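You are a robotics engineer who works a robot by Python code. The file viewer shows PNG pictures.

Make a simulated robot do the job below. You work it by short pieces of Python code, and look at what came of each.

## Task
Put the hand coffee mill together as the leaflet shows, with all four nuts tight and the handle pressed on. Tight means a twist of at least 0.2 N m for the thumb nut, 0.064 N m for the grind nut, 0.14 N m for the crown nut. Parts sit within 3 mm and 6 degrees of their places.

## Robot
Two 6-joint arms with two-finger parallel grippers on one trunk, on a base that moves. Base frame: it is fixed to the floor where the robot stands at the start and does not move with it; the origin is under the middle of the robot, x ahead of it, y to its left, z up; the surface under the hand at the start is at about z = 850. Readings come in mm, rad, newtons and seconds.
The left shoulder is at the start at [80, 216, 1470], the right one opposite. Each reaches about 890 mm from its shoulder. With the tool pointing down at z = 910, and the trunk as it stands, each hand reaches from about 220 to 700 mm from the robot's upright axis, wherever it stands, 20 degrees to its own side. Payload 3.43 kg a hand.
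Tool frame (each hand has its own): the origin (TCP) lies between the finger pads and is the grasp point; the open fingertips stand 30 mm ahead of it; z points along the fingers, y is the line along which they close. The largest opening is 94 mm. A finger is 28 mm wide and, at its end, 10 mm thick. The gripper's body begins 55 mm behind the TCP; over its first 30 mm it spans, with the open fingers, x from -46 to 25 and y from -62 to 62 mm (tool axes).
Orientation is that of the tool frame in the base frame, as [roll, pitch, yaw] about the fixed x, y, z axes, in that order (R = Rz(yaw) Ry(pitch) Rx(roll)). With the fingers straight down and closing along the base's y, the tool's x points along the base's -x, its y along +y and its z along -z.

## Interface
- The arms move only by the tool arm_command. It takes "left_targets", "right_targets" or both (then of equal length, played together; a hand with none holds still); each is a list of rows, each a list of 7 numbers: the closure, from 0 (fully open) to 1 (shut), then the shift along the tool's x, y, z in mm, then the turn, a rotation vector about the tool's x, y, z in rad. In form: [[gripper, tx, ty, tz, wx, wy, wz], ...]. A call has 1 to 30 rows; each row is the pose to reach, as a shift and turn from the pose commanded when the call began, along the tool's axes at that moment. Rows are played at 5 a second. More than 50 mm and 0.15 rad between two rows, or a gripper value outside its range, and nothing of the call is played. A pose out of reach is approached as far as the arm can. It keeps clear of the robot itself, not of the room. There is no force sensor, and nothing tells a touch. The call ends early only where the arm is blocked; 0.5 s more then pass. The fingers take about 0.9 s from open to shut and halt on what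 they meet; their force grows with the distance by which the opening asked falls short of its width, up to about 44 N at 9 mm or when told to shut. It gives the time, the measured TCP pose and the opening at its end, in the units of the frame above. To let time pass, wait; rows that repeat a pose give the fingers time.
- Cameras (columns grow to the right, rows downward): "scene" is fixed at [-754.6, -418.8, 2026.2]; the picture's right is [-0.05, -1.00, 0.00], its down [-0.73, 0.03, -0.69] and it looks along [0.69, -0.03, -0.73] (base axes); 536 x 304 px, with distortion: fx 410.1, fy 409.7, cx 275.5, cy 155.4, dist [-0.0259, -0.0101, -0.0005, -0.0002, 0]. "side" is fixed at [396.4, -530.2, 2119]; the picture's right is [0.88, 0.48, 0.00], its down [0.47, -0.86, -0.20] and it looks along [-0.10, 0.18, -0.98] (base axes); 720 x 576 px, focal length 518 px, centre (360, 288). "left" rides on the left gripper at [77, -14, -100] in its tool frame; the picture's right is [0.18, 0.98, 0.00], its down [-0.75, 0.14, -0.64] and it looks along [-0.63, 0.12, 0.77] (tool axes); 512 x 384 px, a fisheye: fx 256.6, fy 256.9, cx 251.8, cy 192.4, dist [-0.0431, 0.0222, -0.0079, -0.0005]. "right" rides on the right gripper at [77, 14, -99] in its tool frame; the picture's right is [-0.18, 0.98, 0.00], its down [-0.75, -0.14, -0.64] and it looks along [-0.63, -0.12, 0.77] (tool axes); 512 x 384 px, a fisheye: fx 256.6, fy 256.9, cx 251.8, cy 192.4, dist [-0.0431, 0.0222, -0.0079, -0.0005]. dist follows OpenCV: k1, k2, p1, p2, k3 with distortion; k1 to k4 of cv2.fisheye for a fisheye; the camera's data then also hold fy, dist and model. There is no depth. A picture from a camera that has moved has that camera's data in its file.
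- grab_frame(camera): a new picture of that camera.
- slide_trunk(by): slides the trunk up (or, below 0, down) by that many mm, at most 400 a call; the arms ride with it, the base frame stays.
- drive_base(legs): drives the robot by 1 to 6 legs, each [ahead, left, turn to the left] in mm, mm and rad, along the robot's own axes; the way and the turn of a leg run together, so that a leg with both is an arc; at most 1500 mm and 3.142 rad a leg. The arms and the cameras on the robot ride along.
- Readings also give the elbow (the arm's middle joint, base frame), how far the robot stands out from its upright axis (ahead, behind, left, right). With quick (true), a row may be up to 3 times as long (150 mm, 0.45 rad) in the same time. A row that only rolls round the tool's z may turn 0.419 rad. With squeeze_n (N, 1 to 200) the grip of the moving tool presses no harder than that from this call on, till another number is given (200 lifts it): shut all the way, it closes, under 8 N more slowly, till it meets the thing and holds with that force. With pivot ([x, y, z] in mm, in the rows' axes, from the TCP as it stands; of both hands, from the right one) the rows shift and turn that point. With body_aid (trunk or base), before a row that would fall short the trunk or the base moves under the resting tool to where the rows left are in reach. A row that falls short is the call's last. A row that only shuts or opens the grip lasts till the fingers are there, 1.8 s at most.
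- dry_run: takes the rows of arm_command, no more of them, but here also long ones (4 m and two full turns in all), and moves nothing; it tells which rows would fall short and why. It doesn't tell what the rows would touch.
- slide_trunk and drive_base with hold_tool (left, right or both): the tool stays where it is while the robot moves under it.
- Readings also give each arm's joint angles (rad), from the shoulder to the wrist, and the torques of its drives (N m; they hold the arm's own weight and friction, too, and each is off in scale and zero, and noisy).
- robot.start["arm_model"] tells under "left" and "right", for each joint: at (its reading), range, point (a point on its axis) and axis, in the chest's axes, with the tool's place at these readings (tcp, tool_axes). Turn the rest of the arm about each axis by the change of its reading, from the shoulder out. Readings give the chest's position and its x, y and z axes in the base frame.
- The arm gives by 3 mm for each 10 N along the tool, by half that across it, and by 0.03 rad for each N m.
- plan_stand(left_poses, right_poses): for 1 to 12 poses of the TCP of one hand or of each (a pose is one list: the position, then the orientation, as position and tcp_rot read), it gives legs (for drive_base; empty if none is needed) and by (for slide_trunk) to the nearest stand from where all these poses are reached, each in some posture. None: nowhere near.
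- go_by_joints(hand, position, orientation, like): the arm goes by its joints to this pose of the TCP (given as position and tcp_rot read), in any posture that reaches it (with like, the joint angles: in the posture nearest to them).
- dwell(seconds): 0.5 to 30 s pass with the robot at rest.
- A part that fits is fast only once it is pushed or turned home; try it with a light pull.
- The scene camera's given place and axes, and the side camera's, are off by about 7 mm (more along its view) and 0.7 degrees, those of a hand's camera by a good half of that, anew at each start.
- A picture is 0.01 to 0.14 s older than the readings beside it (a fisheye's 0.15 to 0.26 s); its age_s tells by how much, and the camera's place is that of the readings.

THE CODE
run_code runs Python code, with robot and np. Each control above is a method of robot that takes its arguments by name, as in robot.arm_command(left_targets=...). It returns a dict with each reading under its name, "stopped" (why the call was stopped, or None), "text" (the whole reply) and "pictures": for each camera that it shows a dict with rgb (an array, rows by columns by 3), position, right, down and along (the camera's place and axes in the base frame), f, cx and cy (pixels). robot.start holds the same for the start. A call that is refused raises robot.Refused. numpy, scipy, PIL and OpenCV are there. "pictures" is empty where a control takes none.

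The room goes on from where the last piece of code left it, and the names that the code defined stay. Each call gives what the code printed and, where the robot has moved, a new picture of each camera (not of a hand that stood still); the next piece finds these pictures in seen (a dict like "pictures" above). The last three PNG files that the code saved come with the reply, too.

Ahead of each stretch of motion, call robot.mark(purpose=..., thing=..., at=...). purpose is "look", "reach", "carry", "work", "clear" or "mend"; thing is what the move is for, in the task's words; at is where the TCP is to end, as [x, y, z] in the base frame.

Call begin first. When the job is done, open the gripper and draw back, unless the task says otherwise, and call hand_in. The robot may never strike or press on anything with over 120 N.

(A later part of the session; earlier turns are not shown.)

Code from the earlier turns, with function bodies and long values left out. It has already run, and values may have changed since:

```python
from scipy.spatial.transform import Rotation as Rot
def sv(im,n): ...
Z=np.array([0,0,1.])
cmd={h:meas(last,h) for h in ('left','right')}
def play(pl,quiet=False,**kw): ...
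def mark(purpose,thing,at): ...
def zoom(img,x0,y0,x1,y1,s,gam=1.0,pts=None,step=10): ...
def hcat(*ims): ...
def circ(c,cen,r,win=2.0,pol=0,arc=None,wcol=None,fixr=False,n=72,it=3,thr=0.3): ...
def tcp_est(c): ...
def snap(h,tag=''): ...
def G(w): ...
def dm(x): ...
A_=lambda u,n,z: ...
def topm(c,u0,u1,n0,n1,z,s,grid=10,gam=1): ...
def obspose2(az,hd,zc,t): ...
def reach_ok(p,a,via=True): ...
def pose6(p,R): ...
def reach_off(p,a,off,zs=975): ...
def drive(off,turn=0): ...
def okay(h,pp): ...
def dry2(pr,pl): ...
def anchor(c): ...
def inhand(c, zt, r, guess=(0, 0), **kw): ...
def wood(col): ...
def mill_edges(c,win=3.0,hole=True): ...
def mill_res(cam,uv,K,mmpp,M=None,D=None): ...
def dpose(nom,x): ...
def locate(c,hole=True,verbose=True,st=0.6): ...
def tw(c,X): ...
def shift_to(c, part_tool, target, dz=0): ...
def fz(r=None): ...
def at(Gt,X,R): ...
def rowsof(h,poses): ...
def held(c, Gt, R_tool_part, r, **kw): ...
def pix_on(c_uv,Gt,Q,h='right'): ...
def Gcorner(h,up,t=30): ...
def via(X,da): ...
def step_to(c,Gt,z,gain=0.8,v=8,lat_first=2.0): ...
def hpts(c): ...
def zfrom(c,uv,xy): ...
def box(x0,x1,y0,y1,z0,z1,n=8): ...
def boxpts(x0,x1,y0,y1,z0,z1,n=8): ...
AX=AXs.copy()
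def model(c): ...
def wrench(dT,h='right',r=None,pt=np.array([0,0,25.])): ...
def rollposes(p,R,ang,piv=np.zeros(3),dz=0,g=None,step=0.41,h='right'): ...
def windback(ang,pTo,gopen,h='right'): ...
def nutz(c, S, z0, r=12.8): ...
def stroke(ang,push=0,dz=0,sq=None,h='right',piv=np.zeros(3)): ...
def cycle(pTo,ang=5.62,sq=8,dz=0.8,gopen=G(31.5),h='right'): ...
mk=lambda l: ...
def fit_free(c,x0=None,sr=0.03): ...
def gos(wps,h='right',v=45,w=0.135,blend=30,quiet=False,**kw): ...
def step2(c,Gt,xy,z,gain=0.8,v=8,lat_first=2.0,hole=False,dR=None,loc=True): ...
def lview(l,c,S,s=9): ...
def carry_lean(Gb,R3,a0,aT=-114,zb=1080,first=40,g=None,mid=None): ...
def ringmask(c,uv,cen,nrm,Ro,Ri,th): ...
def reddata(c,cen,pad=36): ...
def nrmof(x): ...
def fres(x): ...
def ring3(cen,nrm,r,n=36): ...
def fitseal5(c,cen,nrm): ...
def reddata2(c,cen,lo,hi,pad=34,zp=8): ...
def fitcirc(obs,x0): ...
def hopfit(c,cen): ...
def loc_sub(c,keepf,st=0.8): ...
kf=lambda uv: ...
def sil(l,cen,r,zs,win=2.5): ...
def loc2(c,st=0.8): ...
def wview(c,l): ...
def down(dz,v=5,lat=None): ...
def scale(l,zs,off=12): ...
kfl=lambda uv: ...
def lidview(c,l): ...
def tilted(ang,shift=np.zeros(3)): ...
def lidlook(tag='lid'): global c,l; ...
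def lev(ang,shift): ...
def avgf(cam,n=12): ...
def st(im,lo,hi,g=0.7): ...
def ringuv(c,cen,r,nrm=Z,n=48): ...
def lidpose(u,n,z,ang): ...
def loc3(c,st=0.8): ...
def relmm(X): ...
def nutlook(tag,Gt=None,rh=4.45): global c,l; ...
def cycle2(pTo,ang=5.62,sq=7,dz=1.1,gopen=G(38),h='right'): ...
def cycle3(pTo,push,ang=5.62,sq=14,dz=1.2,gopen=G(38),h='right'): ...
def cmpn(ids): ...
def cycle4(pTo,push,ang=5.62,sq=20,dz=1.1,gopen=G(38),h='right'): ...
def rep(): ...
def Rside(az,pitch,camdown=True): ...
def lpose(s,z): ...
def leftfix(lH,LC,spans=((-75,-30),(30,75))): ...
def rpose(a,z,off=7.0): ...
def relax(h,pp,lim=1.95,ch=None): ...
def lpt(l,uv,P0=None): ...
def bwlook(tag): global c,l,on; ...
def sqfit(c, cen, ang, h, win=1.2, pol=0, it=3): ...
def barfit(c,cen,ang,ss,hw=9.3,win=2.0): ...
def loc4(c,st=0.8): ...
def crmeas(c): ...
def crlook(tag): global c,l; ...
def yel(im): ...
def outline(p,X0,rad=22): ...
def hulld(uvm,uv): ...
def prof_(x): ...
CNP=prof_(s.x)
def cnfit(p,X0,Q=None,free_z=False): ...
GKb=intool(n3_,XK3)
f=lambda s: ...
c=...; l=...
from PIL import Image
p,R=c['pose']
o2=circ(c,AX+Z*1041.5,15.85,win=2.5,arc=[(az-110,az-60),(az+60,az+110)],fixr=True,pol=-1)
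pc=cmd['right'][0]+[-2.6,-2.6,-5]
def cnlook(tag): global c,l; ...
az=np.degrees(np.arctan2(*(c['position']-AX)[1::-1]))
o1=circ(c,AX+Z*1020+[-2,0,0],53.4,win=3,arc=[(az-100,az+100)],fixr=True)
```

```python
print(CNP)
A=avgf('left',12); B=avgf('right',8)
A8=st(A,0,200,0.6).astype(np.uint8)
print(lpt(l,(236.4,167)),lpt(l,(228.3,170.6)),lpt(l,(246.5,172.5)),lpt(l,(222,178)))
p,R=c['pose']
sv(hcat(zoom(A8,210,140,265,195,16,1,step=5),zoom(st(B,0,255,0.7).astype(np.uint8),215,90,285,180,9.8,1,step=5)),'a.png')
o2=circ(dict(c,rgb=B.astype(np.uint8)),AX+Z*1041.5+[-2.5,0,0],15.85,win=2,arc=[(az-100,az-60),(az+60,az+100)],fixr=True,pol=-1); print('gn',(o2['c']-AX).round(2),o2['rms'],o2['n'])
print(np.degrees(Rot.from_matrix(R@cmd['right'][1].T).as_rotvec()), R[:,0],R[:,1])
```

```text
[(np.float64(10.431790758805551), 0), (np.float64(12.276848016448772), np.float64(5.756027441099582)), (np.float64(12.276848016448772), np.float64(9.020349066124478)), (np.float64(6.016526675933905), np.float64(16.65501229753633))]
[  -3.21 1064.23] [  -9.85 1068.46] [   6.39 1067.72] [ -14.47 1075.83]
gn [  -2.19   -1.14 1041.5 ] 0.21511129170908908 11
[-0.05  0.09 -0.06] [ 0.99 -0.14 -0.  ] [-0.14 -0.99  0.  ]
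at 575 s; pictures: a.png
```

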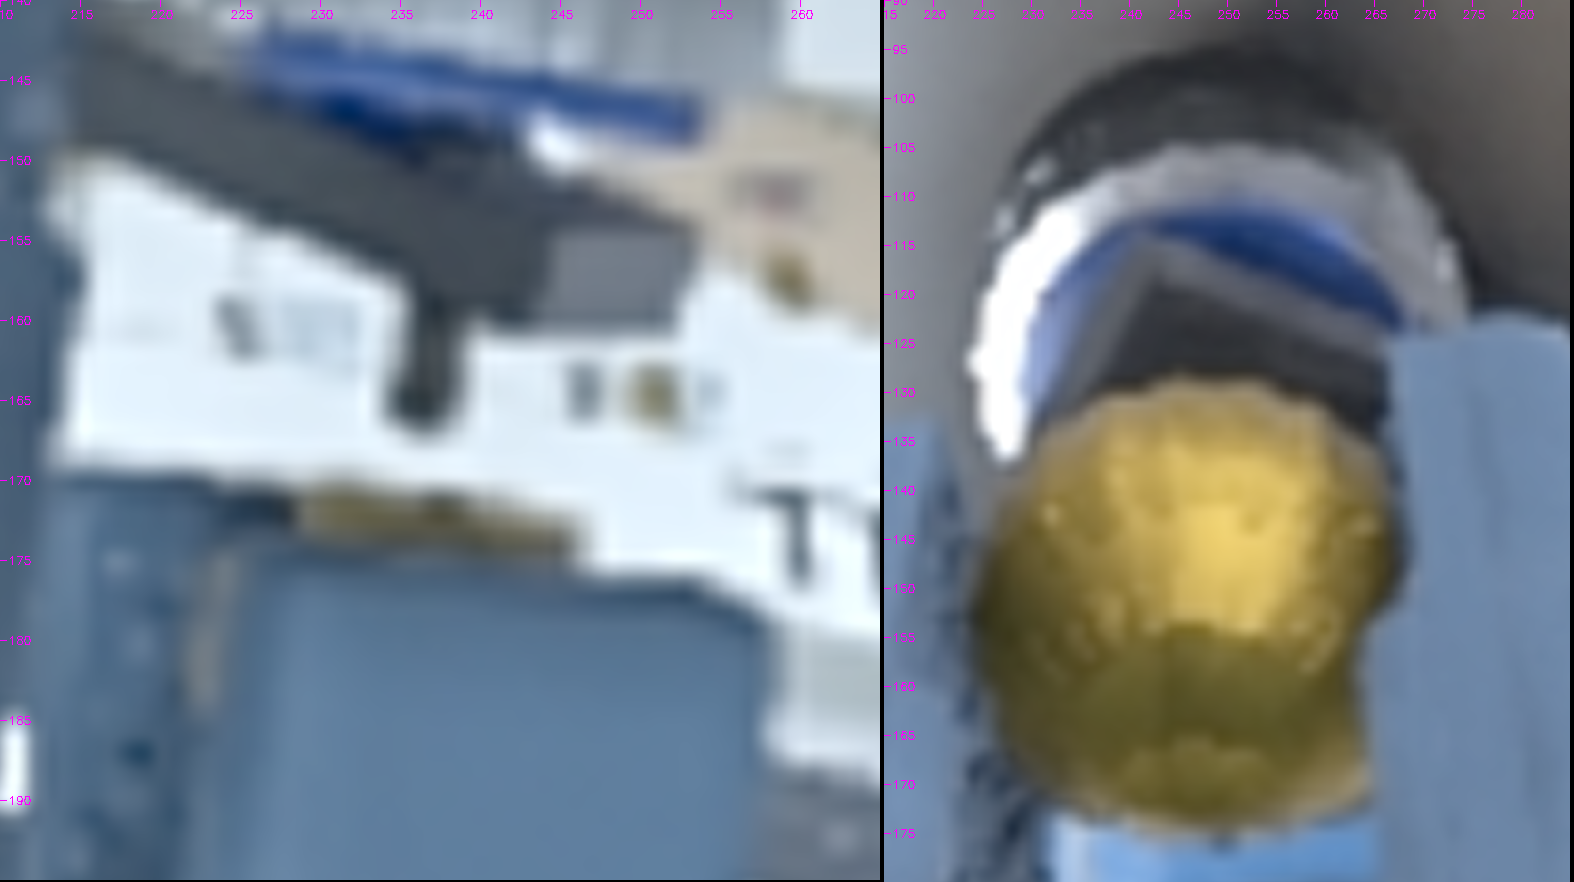

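```python
pc=cmd['right'][0]+[-1.0,-0.7,-2.6]
gos([(pc,)],v=2,blend=1)
cnlook('cn3'); T0=fz().copy()
```

```text
right t 575.3 p [ 692.3    1.6 1095.9] err [ 0.06  3.33 -2.27] rot err [-0.07  0.13 -0.02] w 22.6 q [-0.41  0.63  0.    1.34 -0.   -1.97 -2.85] chest z 1484.0 stop None
dp [0.65 0.85 2.58] [33 14 38  4] mad 0.13
nut bottom [  -4.03    0.3  1065.75] raw [  -4.69   -0.54 1063.17] cmd [  -5.6   -3.3 1065.4] T [ 0.15 19.23 -0.18  7.06 -0.03  0.08  0.01]
at 575 s; pictures: scene, side, a.png
```

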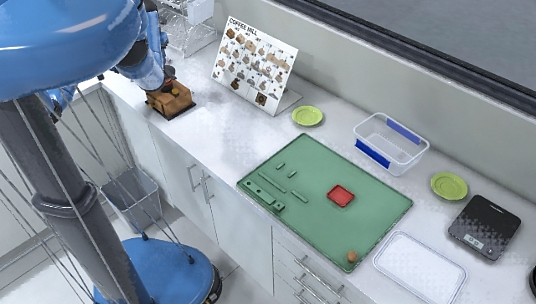

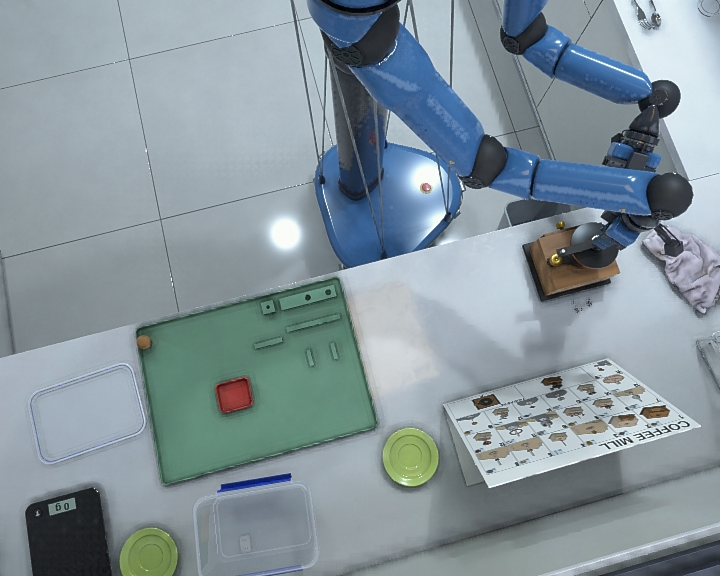

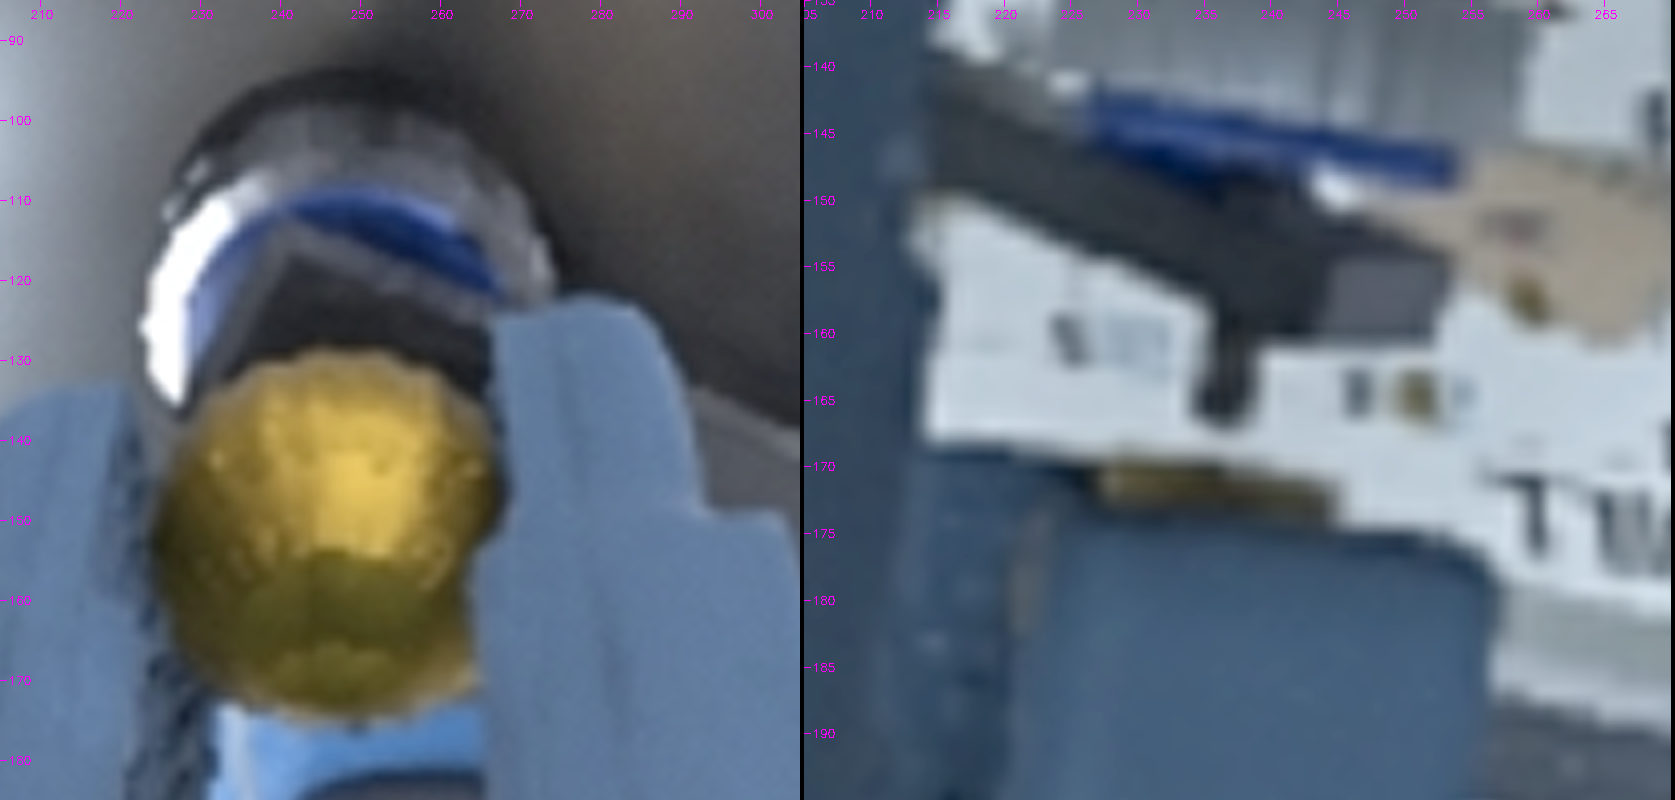

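```python
o2=circ(c,AX+Z*1041.5+[-2.5,-0.5,0],15.85,win=2,arc=[(az-100,az-60),(az+60,az+100)],fixr=True,pol=-1); print('gn',(o2['c']-AX).round(2),o2['rms'],o2['n'])
o1=circ(c,AX+Z*1020+[-2,0,0],53.4,win=3,arc=[(az-100,az+100)],fixr=True); print('lid',(o1['c']-AX).round(2),o1['rms'],o1['n'])
down(5,v=2.5,lat=np.array([0.1,-0.5,0]))
cnlook('cn4')
```

```text
gn [  -2.81   -0.4  1041.5 ] 0.18299108654966 9
lid [  -2.38    0.42 1020.  ] 0.21842651511625266 38
down 5 F [ 0.   0.  -0.1] z 1090.9 cmd 1093.2
dp [0.69 0.43 2.29] [33 14 38  4] mad 0.15
nut bottom [  -4.24   -0.88 1060.63] raw [  -4.94   -1.3  1058.34] cmd [  -5.5   -3.8 1060.4] T [ 0.   19.25 -0.06  7.08 -0.05  0.07  0.02]
at 576 s; pictures: scene, right, side, a.png
```

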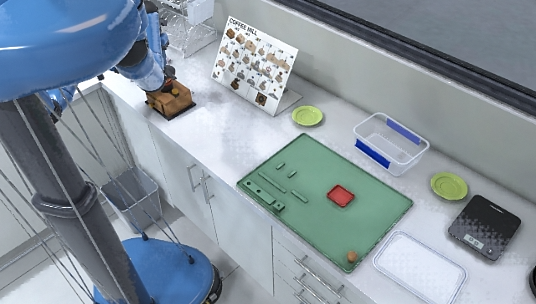

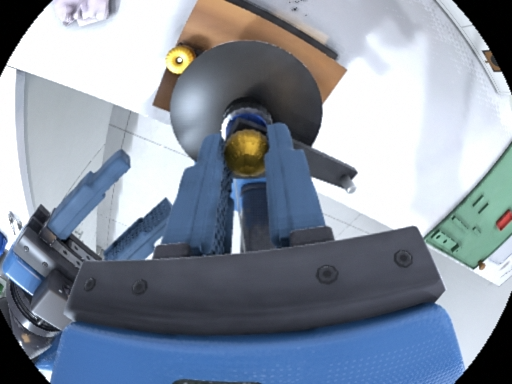

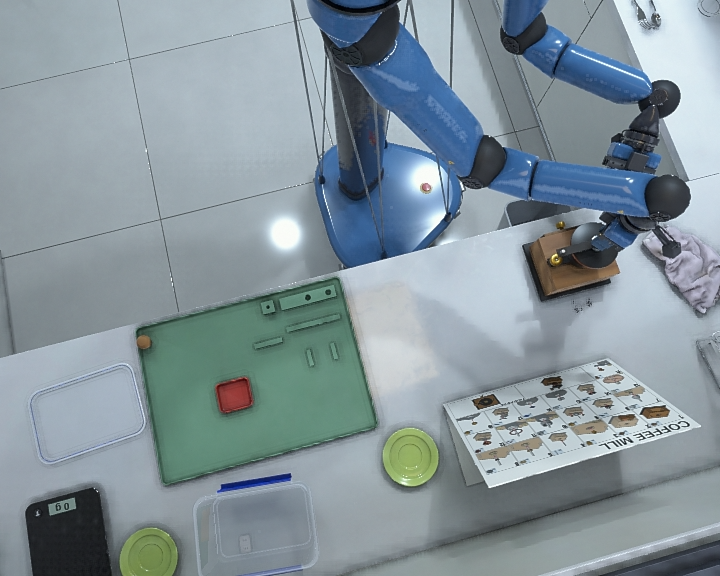

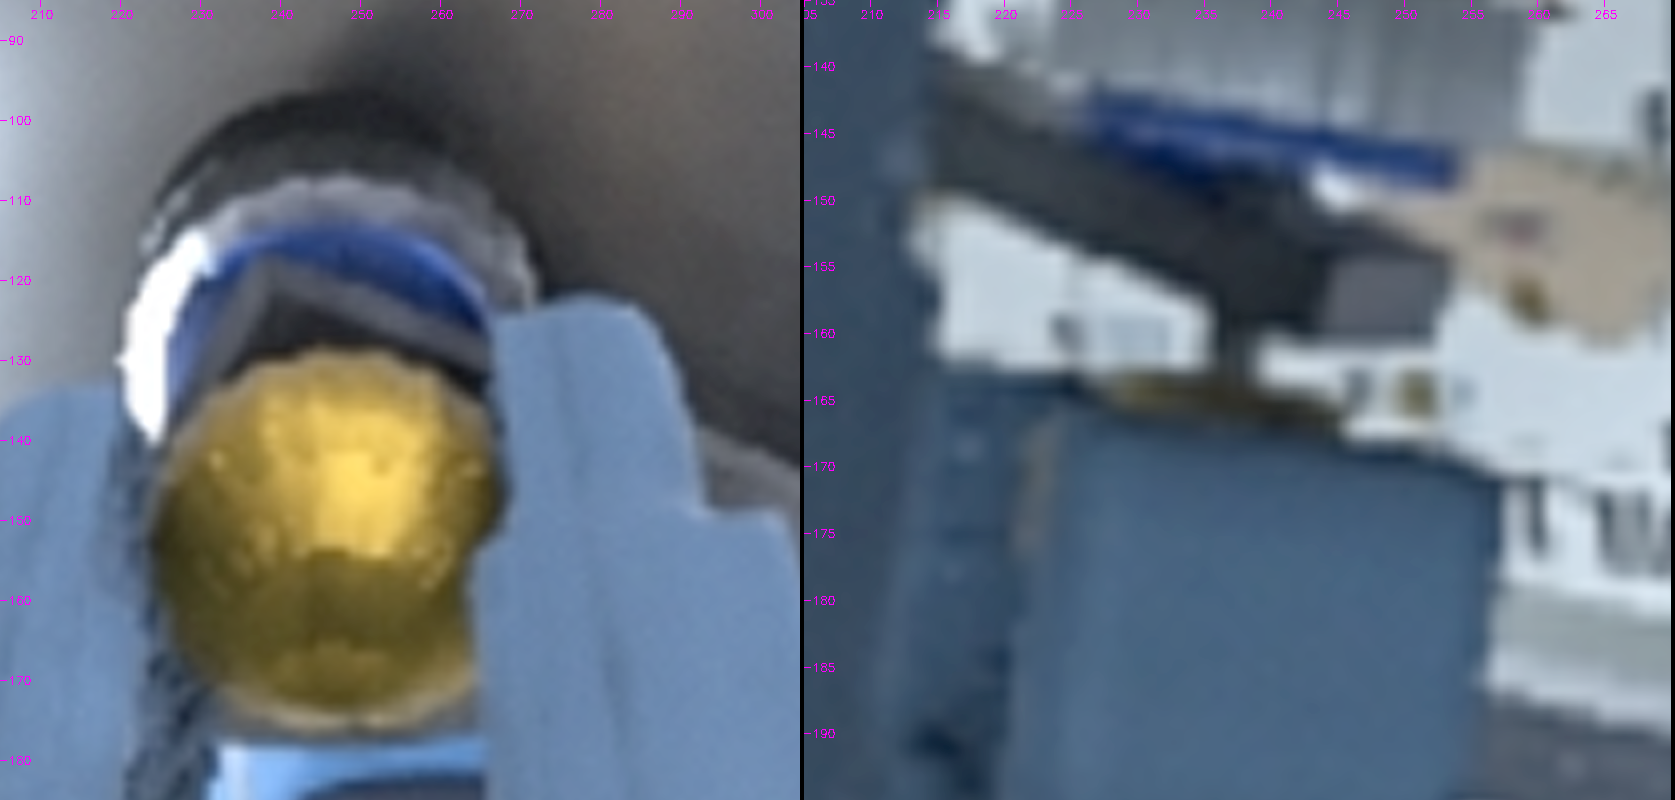

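```python
T0=(T0+fz())/2
down(5,v=2.5,lat=np.array([0.5,0.4,0]))
cnlook('cn5')
```

```text
down 5 F [0.4 0.1 3.7] z 1088.5 cmd 1088.2
dp [-0.16  0.89  1.  ] [32 14 38  4] mad 0.12
nut bottom [  -4.15   -0.31 1056.66] raw [  -3.99   -1.21 1055.66] cmd [  -5.    -3.4 1055.4] T [-0.05 16.87 -0.05  6.   -0.12 -0.01 -0.01]
at 577 s; pictures: scene, right, side, a.png
```

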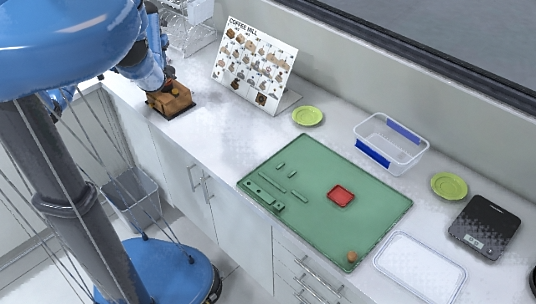

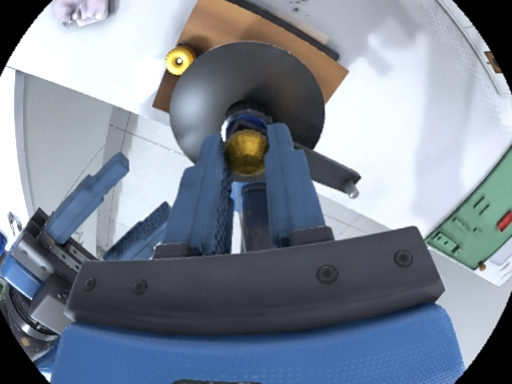

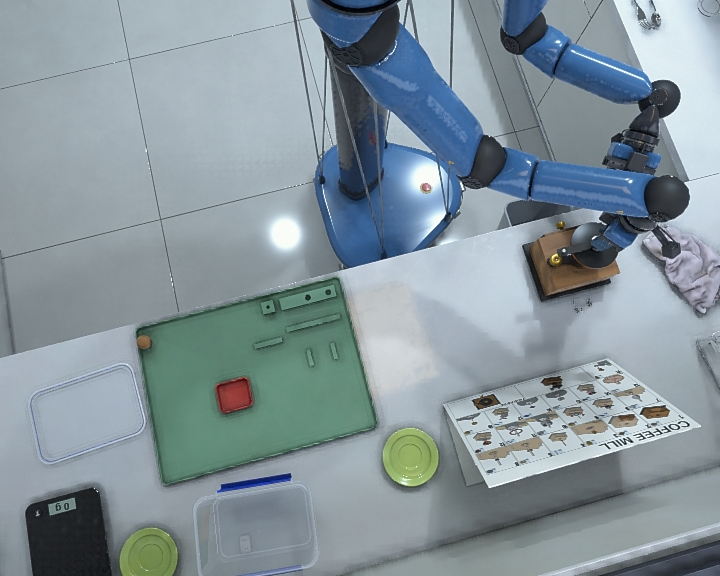

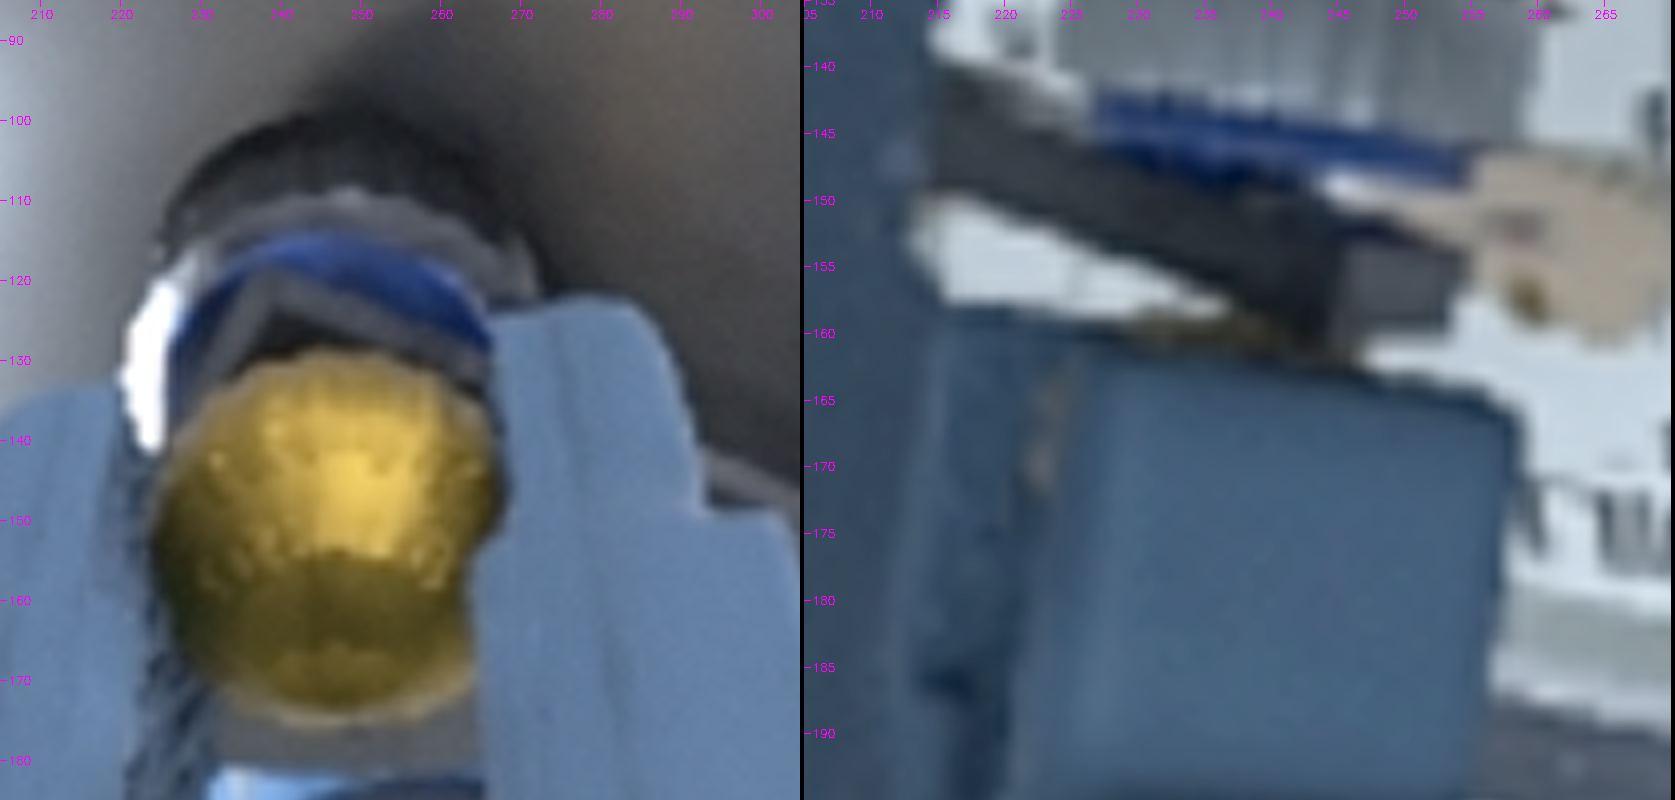

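```python
mark('work','crown nut',cmd['right'][0]-Z*6)
down(3.5,v=2.5,lat=np.array([0.5,0.6,0]))
cnlook('cn6')
```

```text
down 3.5 F [-0.5 -0.1  8.2] z 1088.4 cmd 1084.7
dp [-0.09  1.03  1.02] [33 14 38  4] mad 0.16
nut bottom [  -3.95    0.07 1056.6 ] raw [  -3.86   -0.95 1055.58] cmd [  -4.5   -2.8 1051.9] T [ 0.01 15.12 -0.14  4.44  0.03  0.18  0.01]
at 578 s; pictures: scene, side, a.png
```

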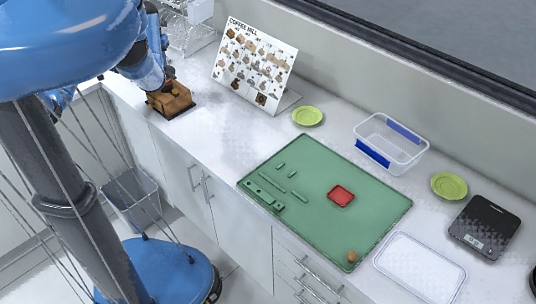

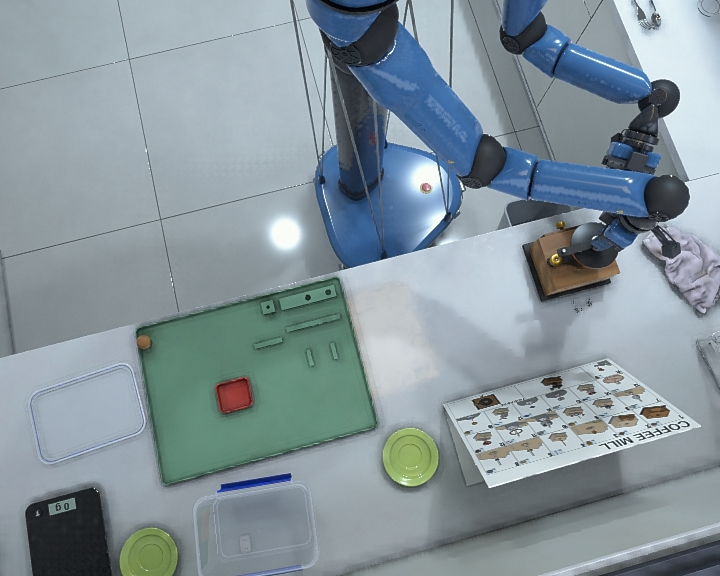

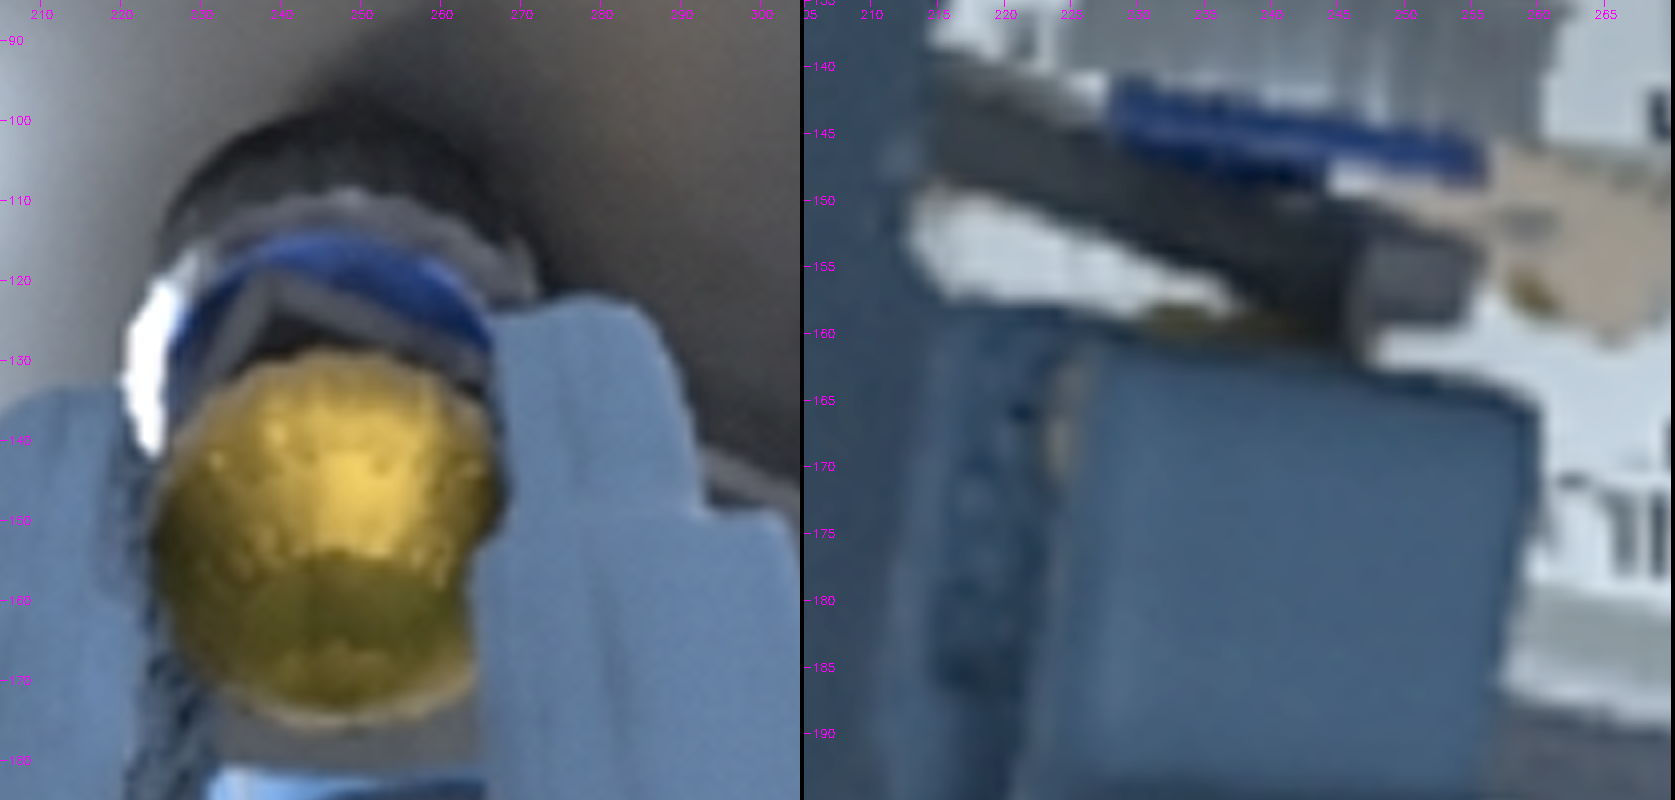

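```python
tot=0
p0,R0=cmd['right']
pp=rollposes(p0,R0,2.81,piv=GKb,dz=0.6)
sh=np.array([1.2,1.2,0]); pp=[(p+sh*min(1,(i+1)/5),R,g) for i,(p,R,g) in enumerate(pp)]
play({'right':pp+[pp[-1]]},quiet=True); tot+=2.81; rep()
def cl(tag):
    global c,l
    c=snap('right',tag); l=snap('left',tag)
    print('raw',(tcp_est(c)[0]+tcp_est(c)[1]@GKb-AX).round(2),'cmd',(cmd['right'][0]+cmd['right'][1]@GKb-AX).round(2))
    sv(hcat(zoom(c['rgb'],195,85,305,195,7.27,0.8),zoom(l['rgb'],155,105,300,195,8.89,0.7,step=5)),'a.png')
cl('cn7')
```

```text
tot 2.81 dT6 0.045 q6 -0.045 lag -0.0004 w 22.6 z 1087.9 F [ 0.6  2.9 10.2]
raw [  -2.6     0.76 1054.68] cmd [  -3.3   -1.6 1051.3]
at 580 s; pictures: scene, right, side
```

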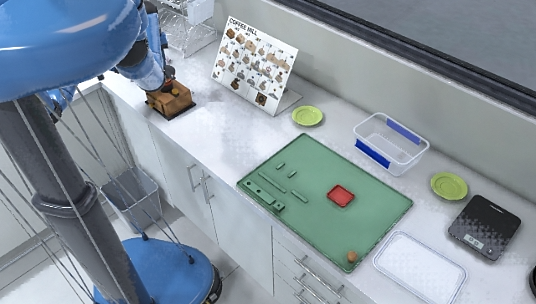

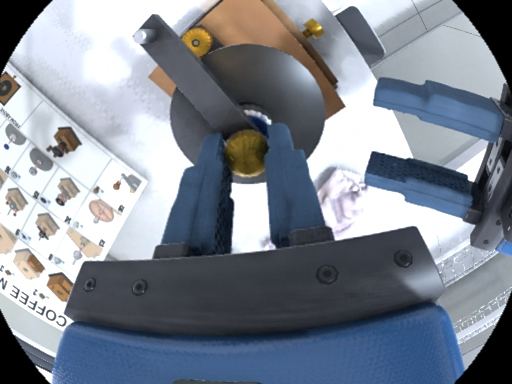

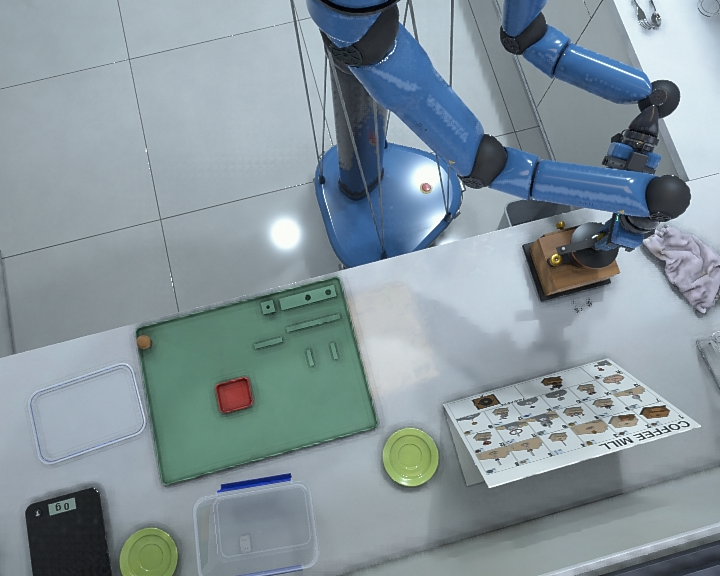

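```python
def cl(tag,new=True):
    global c,l
    if new: c=snap('right',tag); l=snap('left',tag)
    print('raw',(tcp_est(c)[0]+tcp_est(c)[1]@GKb-AX).round(2),'cmd',(cmd['right'][0]+cmd['right'][1]@GKb-AX).round(2))
    sv(hcat(zoom(c['rgb'],195,85,305,195,5.5,0.8),zoom(l['rgb'],155,105,300,195,6.73,0.7,step=10)),'a.png')
cl('',False)
```

```text
raw [  -2.6     0.76 1054.68] cmd [  -3.3   -1.6 1051.3]
at 580 s; pictures: a.png
```

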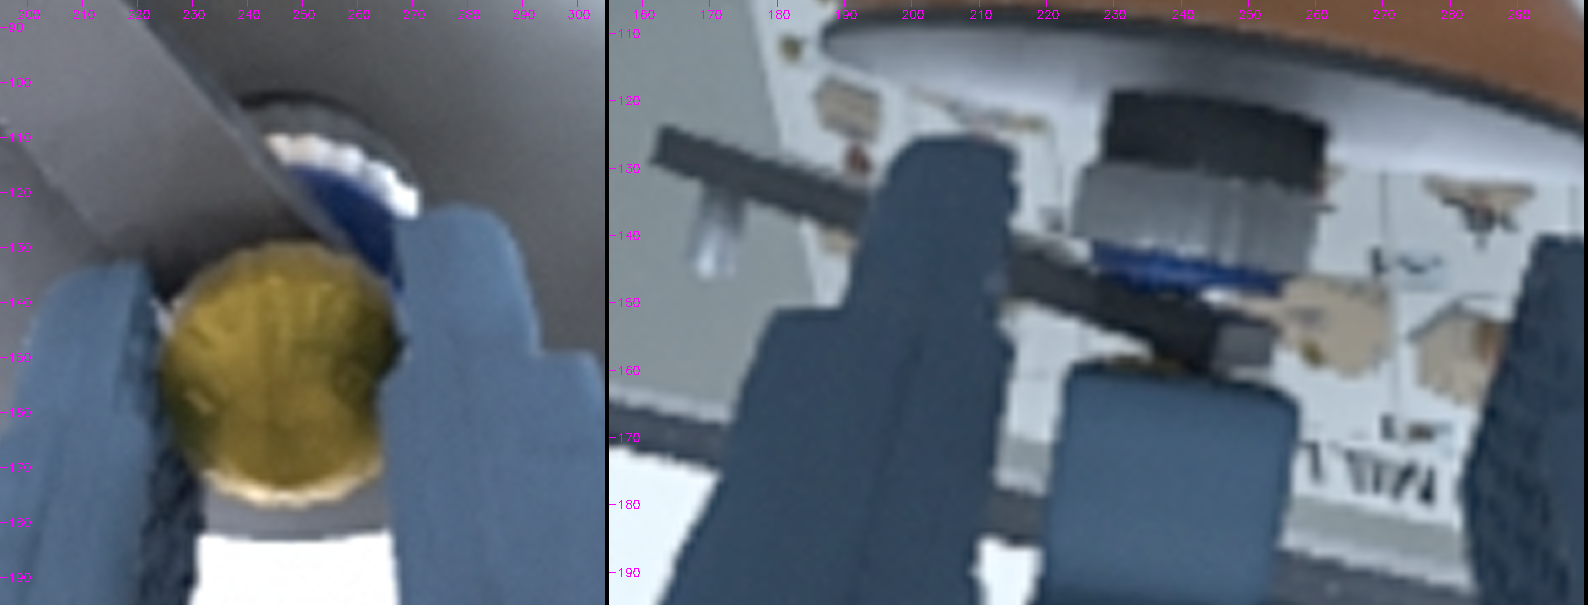

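```python
p0,R0=cmd['right']
pp=rollposes(p0,R0,2.81,piv=GKb,dz=0.6)
sh=np.array([0.5,0.3,0]); pp=[(p+sh*min(1,(i+1)/5),R,g) for i,(p,R,g) in enumerate(pp)]
play({'right':pp+[pp[-1]]},quiet=True); tot+=2.81; rep(); cl('cn8')
```

```text
tot 5.62 dT6 0.055 q6 2.761 lag 0.0054 w 22.6 z 1087.5 F [-2.5  0.1 10.2]
raw [  -1.91    1.45 1054.42] cmd [  -2.8   -1.3 1050.7]
at 582 s; pictures: scene, right, side, a.png
```

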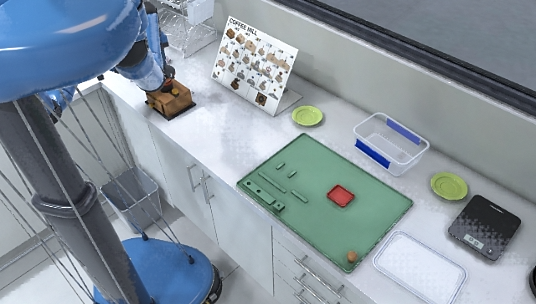

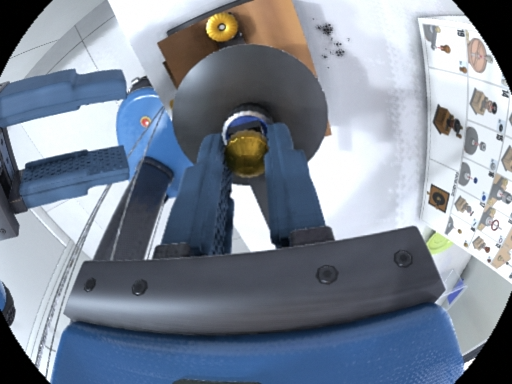

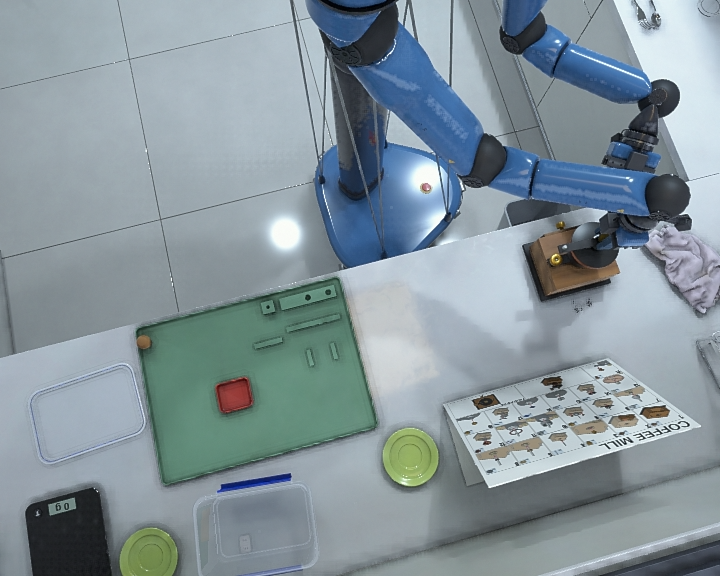

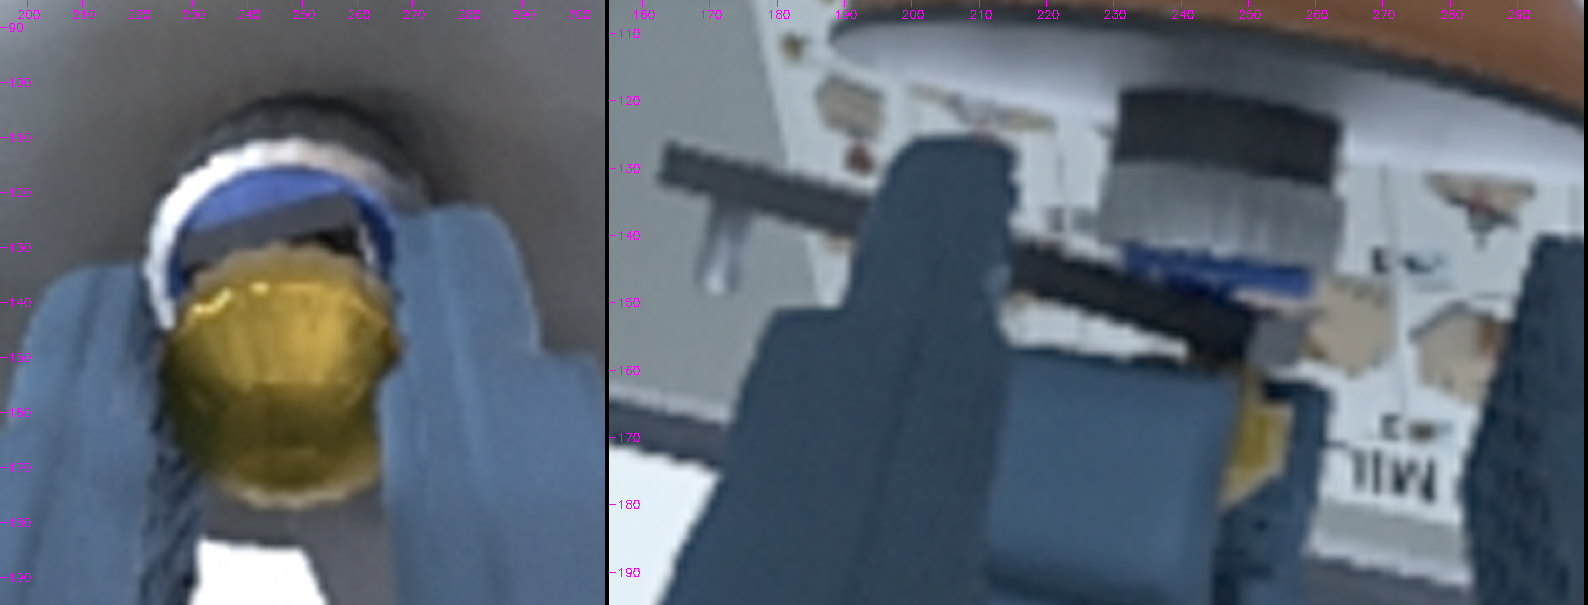

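```python
pT=AX+[-3.0,-1.6,1089.8]
cycle3(pT,6.0,ang=5.498,sq=20,dz=1.1,gopen=G(34)); tot+=5.498; rep(); cl('cn9')
```

```text
tot 11.12 dT6 0.045 q6 2.761 lag 0.0054 w 22.6 z 1086.2 F [-0.3  1.1  9.6]
raw [  -1.82    1.83 1054.25] cmd [  -2.9    -1.16 1049.93]
at 590 s; pictures: scene, side, a.png
```

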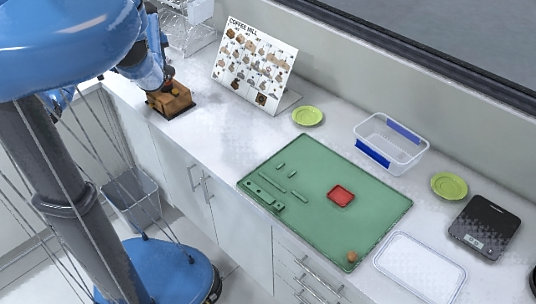

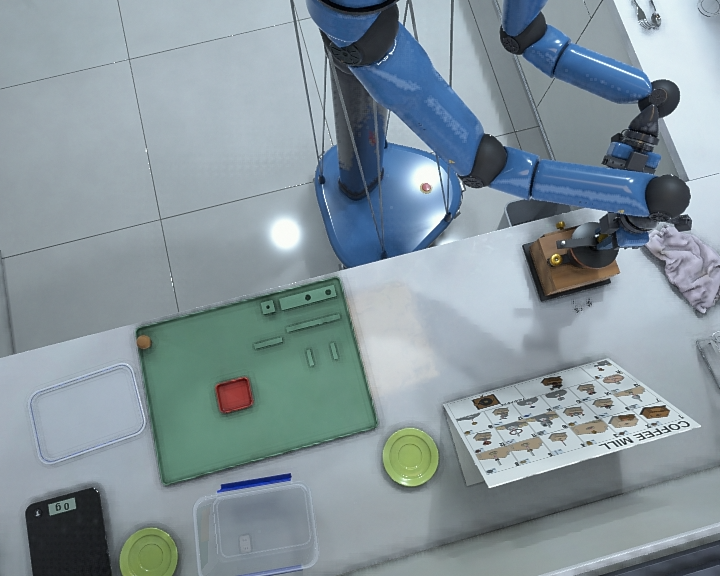

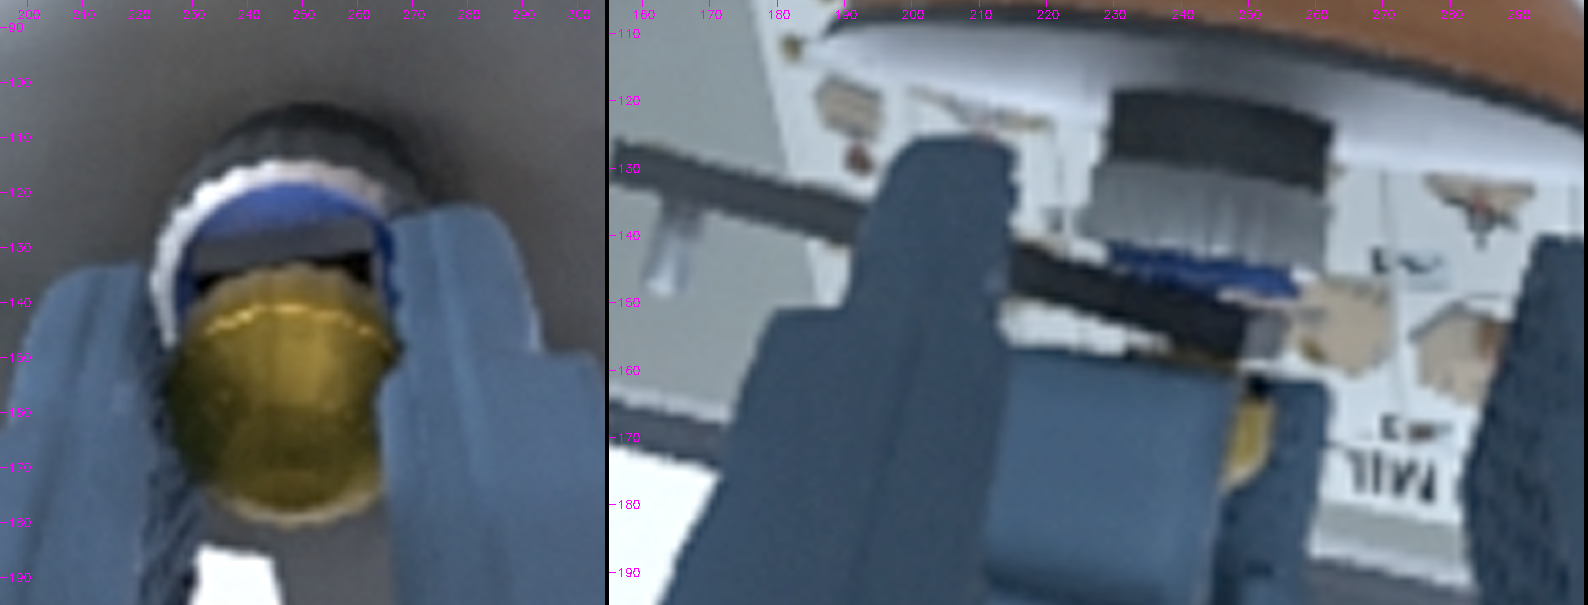

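```python
pT=AX+[-3.3,-2.2,1088.4]
cycle3(pT,6.0,ang=5.498,sq=20,dz=1.1,gopen=G(34)); tot+=5.498; rep(); cl('cn10')
```

```text
tot 16.62 dT6 0.015 q6 2.765 lag 0.0014 w 22.6 z 1085.8 F [ 0.3  1.2 11.9]
raw [  -1.69    1.95 1053.41] cmd [  -3.2    -1.76 1048.53]
at 599 s; pictures: scene, side, a.png
```

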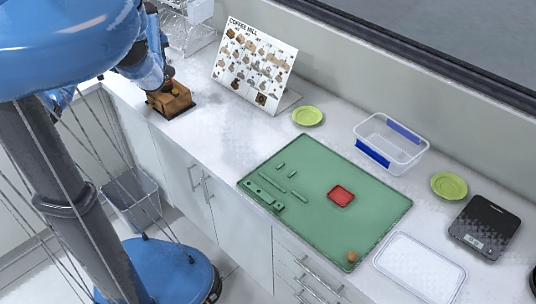

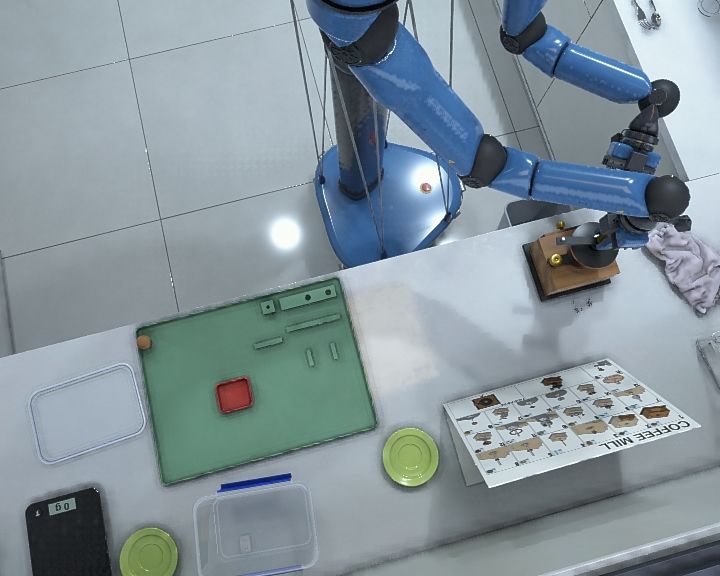

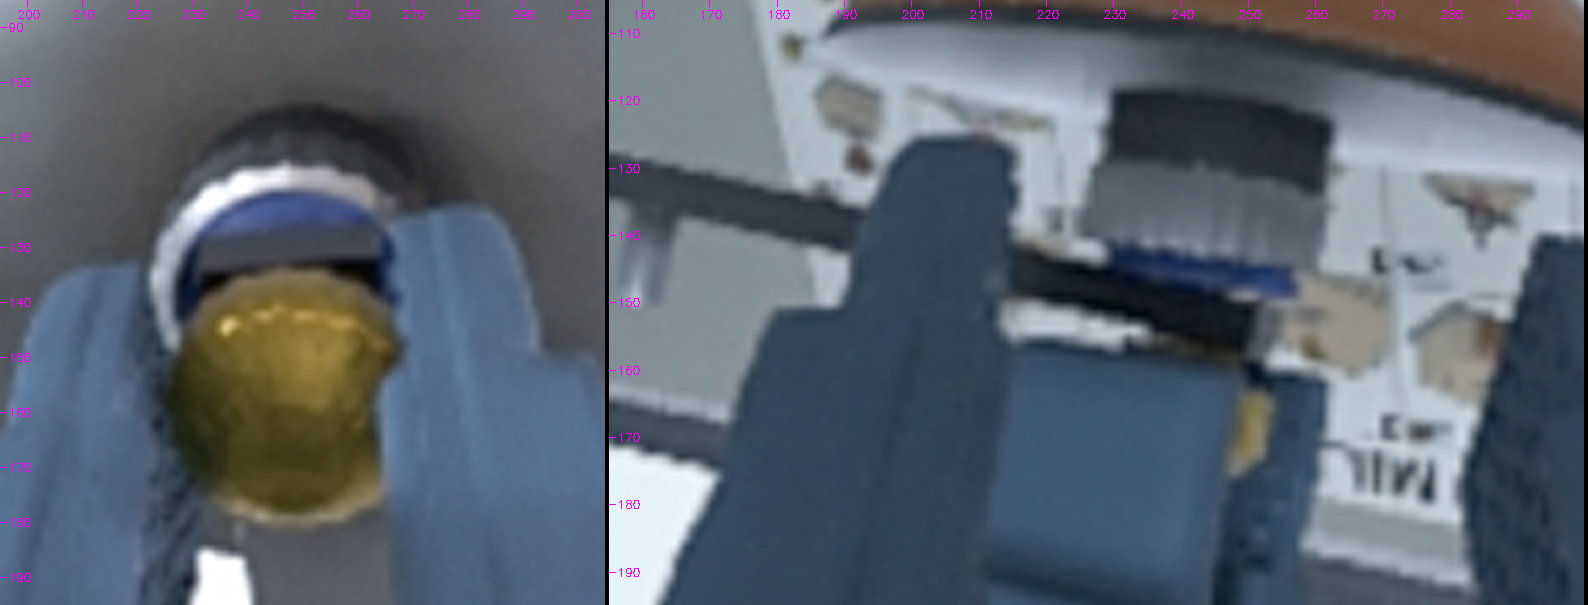

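```python
A=avgf('left',8).astype(np.uint8)
sv(zoom(A,135,110,275,175,11,0.75,step=5),'a.png')
S=avgf('side',6).astype(np.uint8)
sv(zoom(S,540,215,640,275,12,0.8,step=5),'b.png')
print(l['position'],l['pose'][0])
```

```text
[ 641.89  221.83 1048.91] [ 678.65  102.63 1065.52]
at 599 s; pictures: a.png, b.png
```

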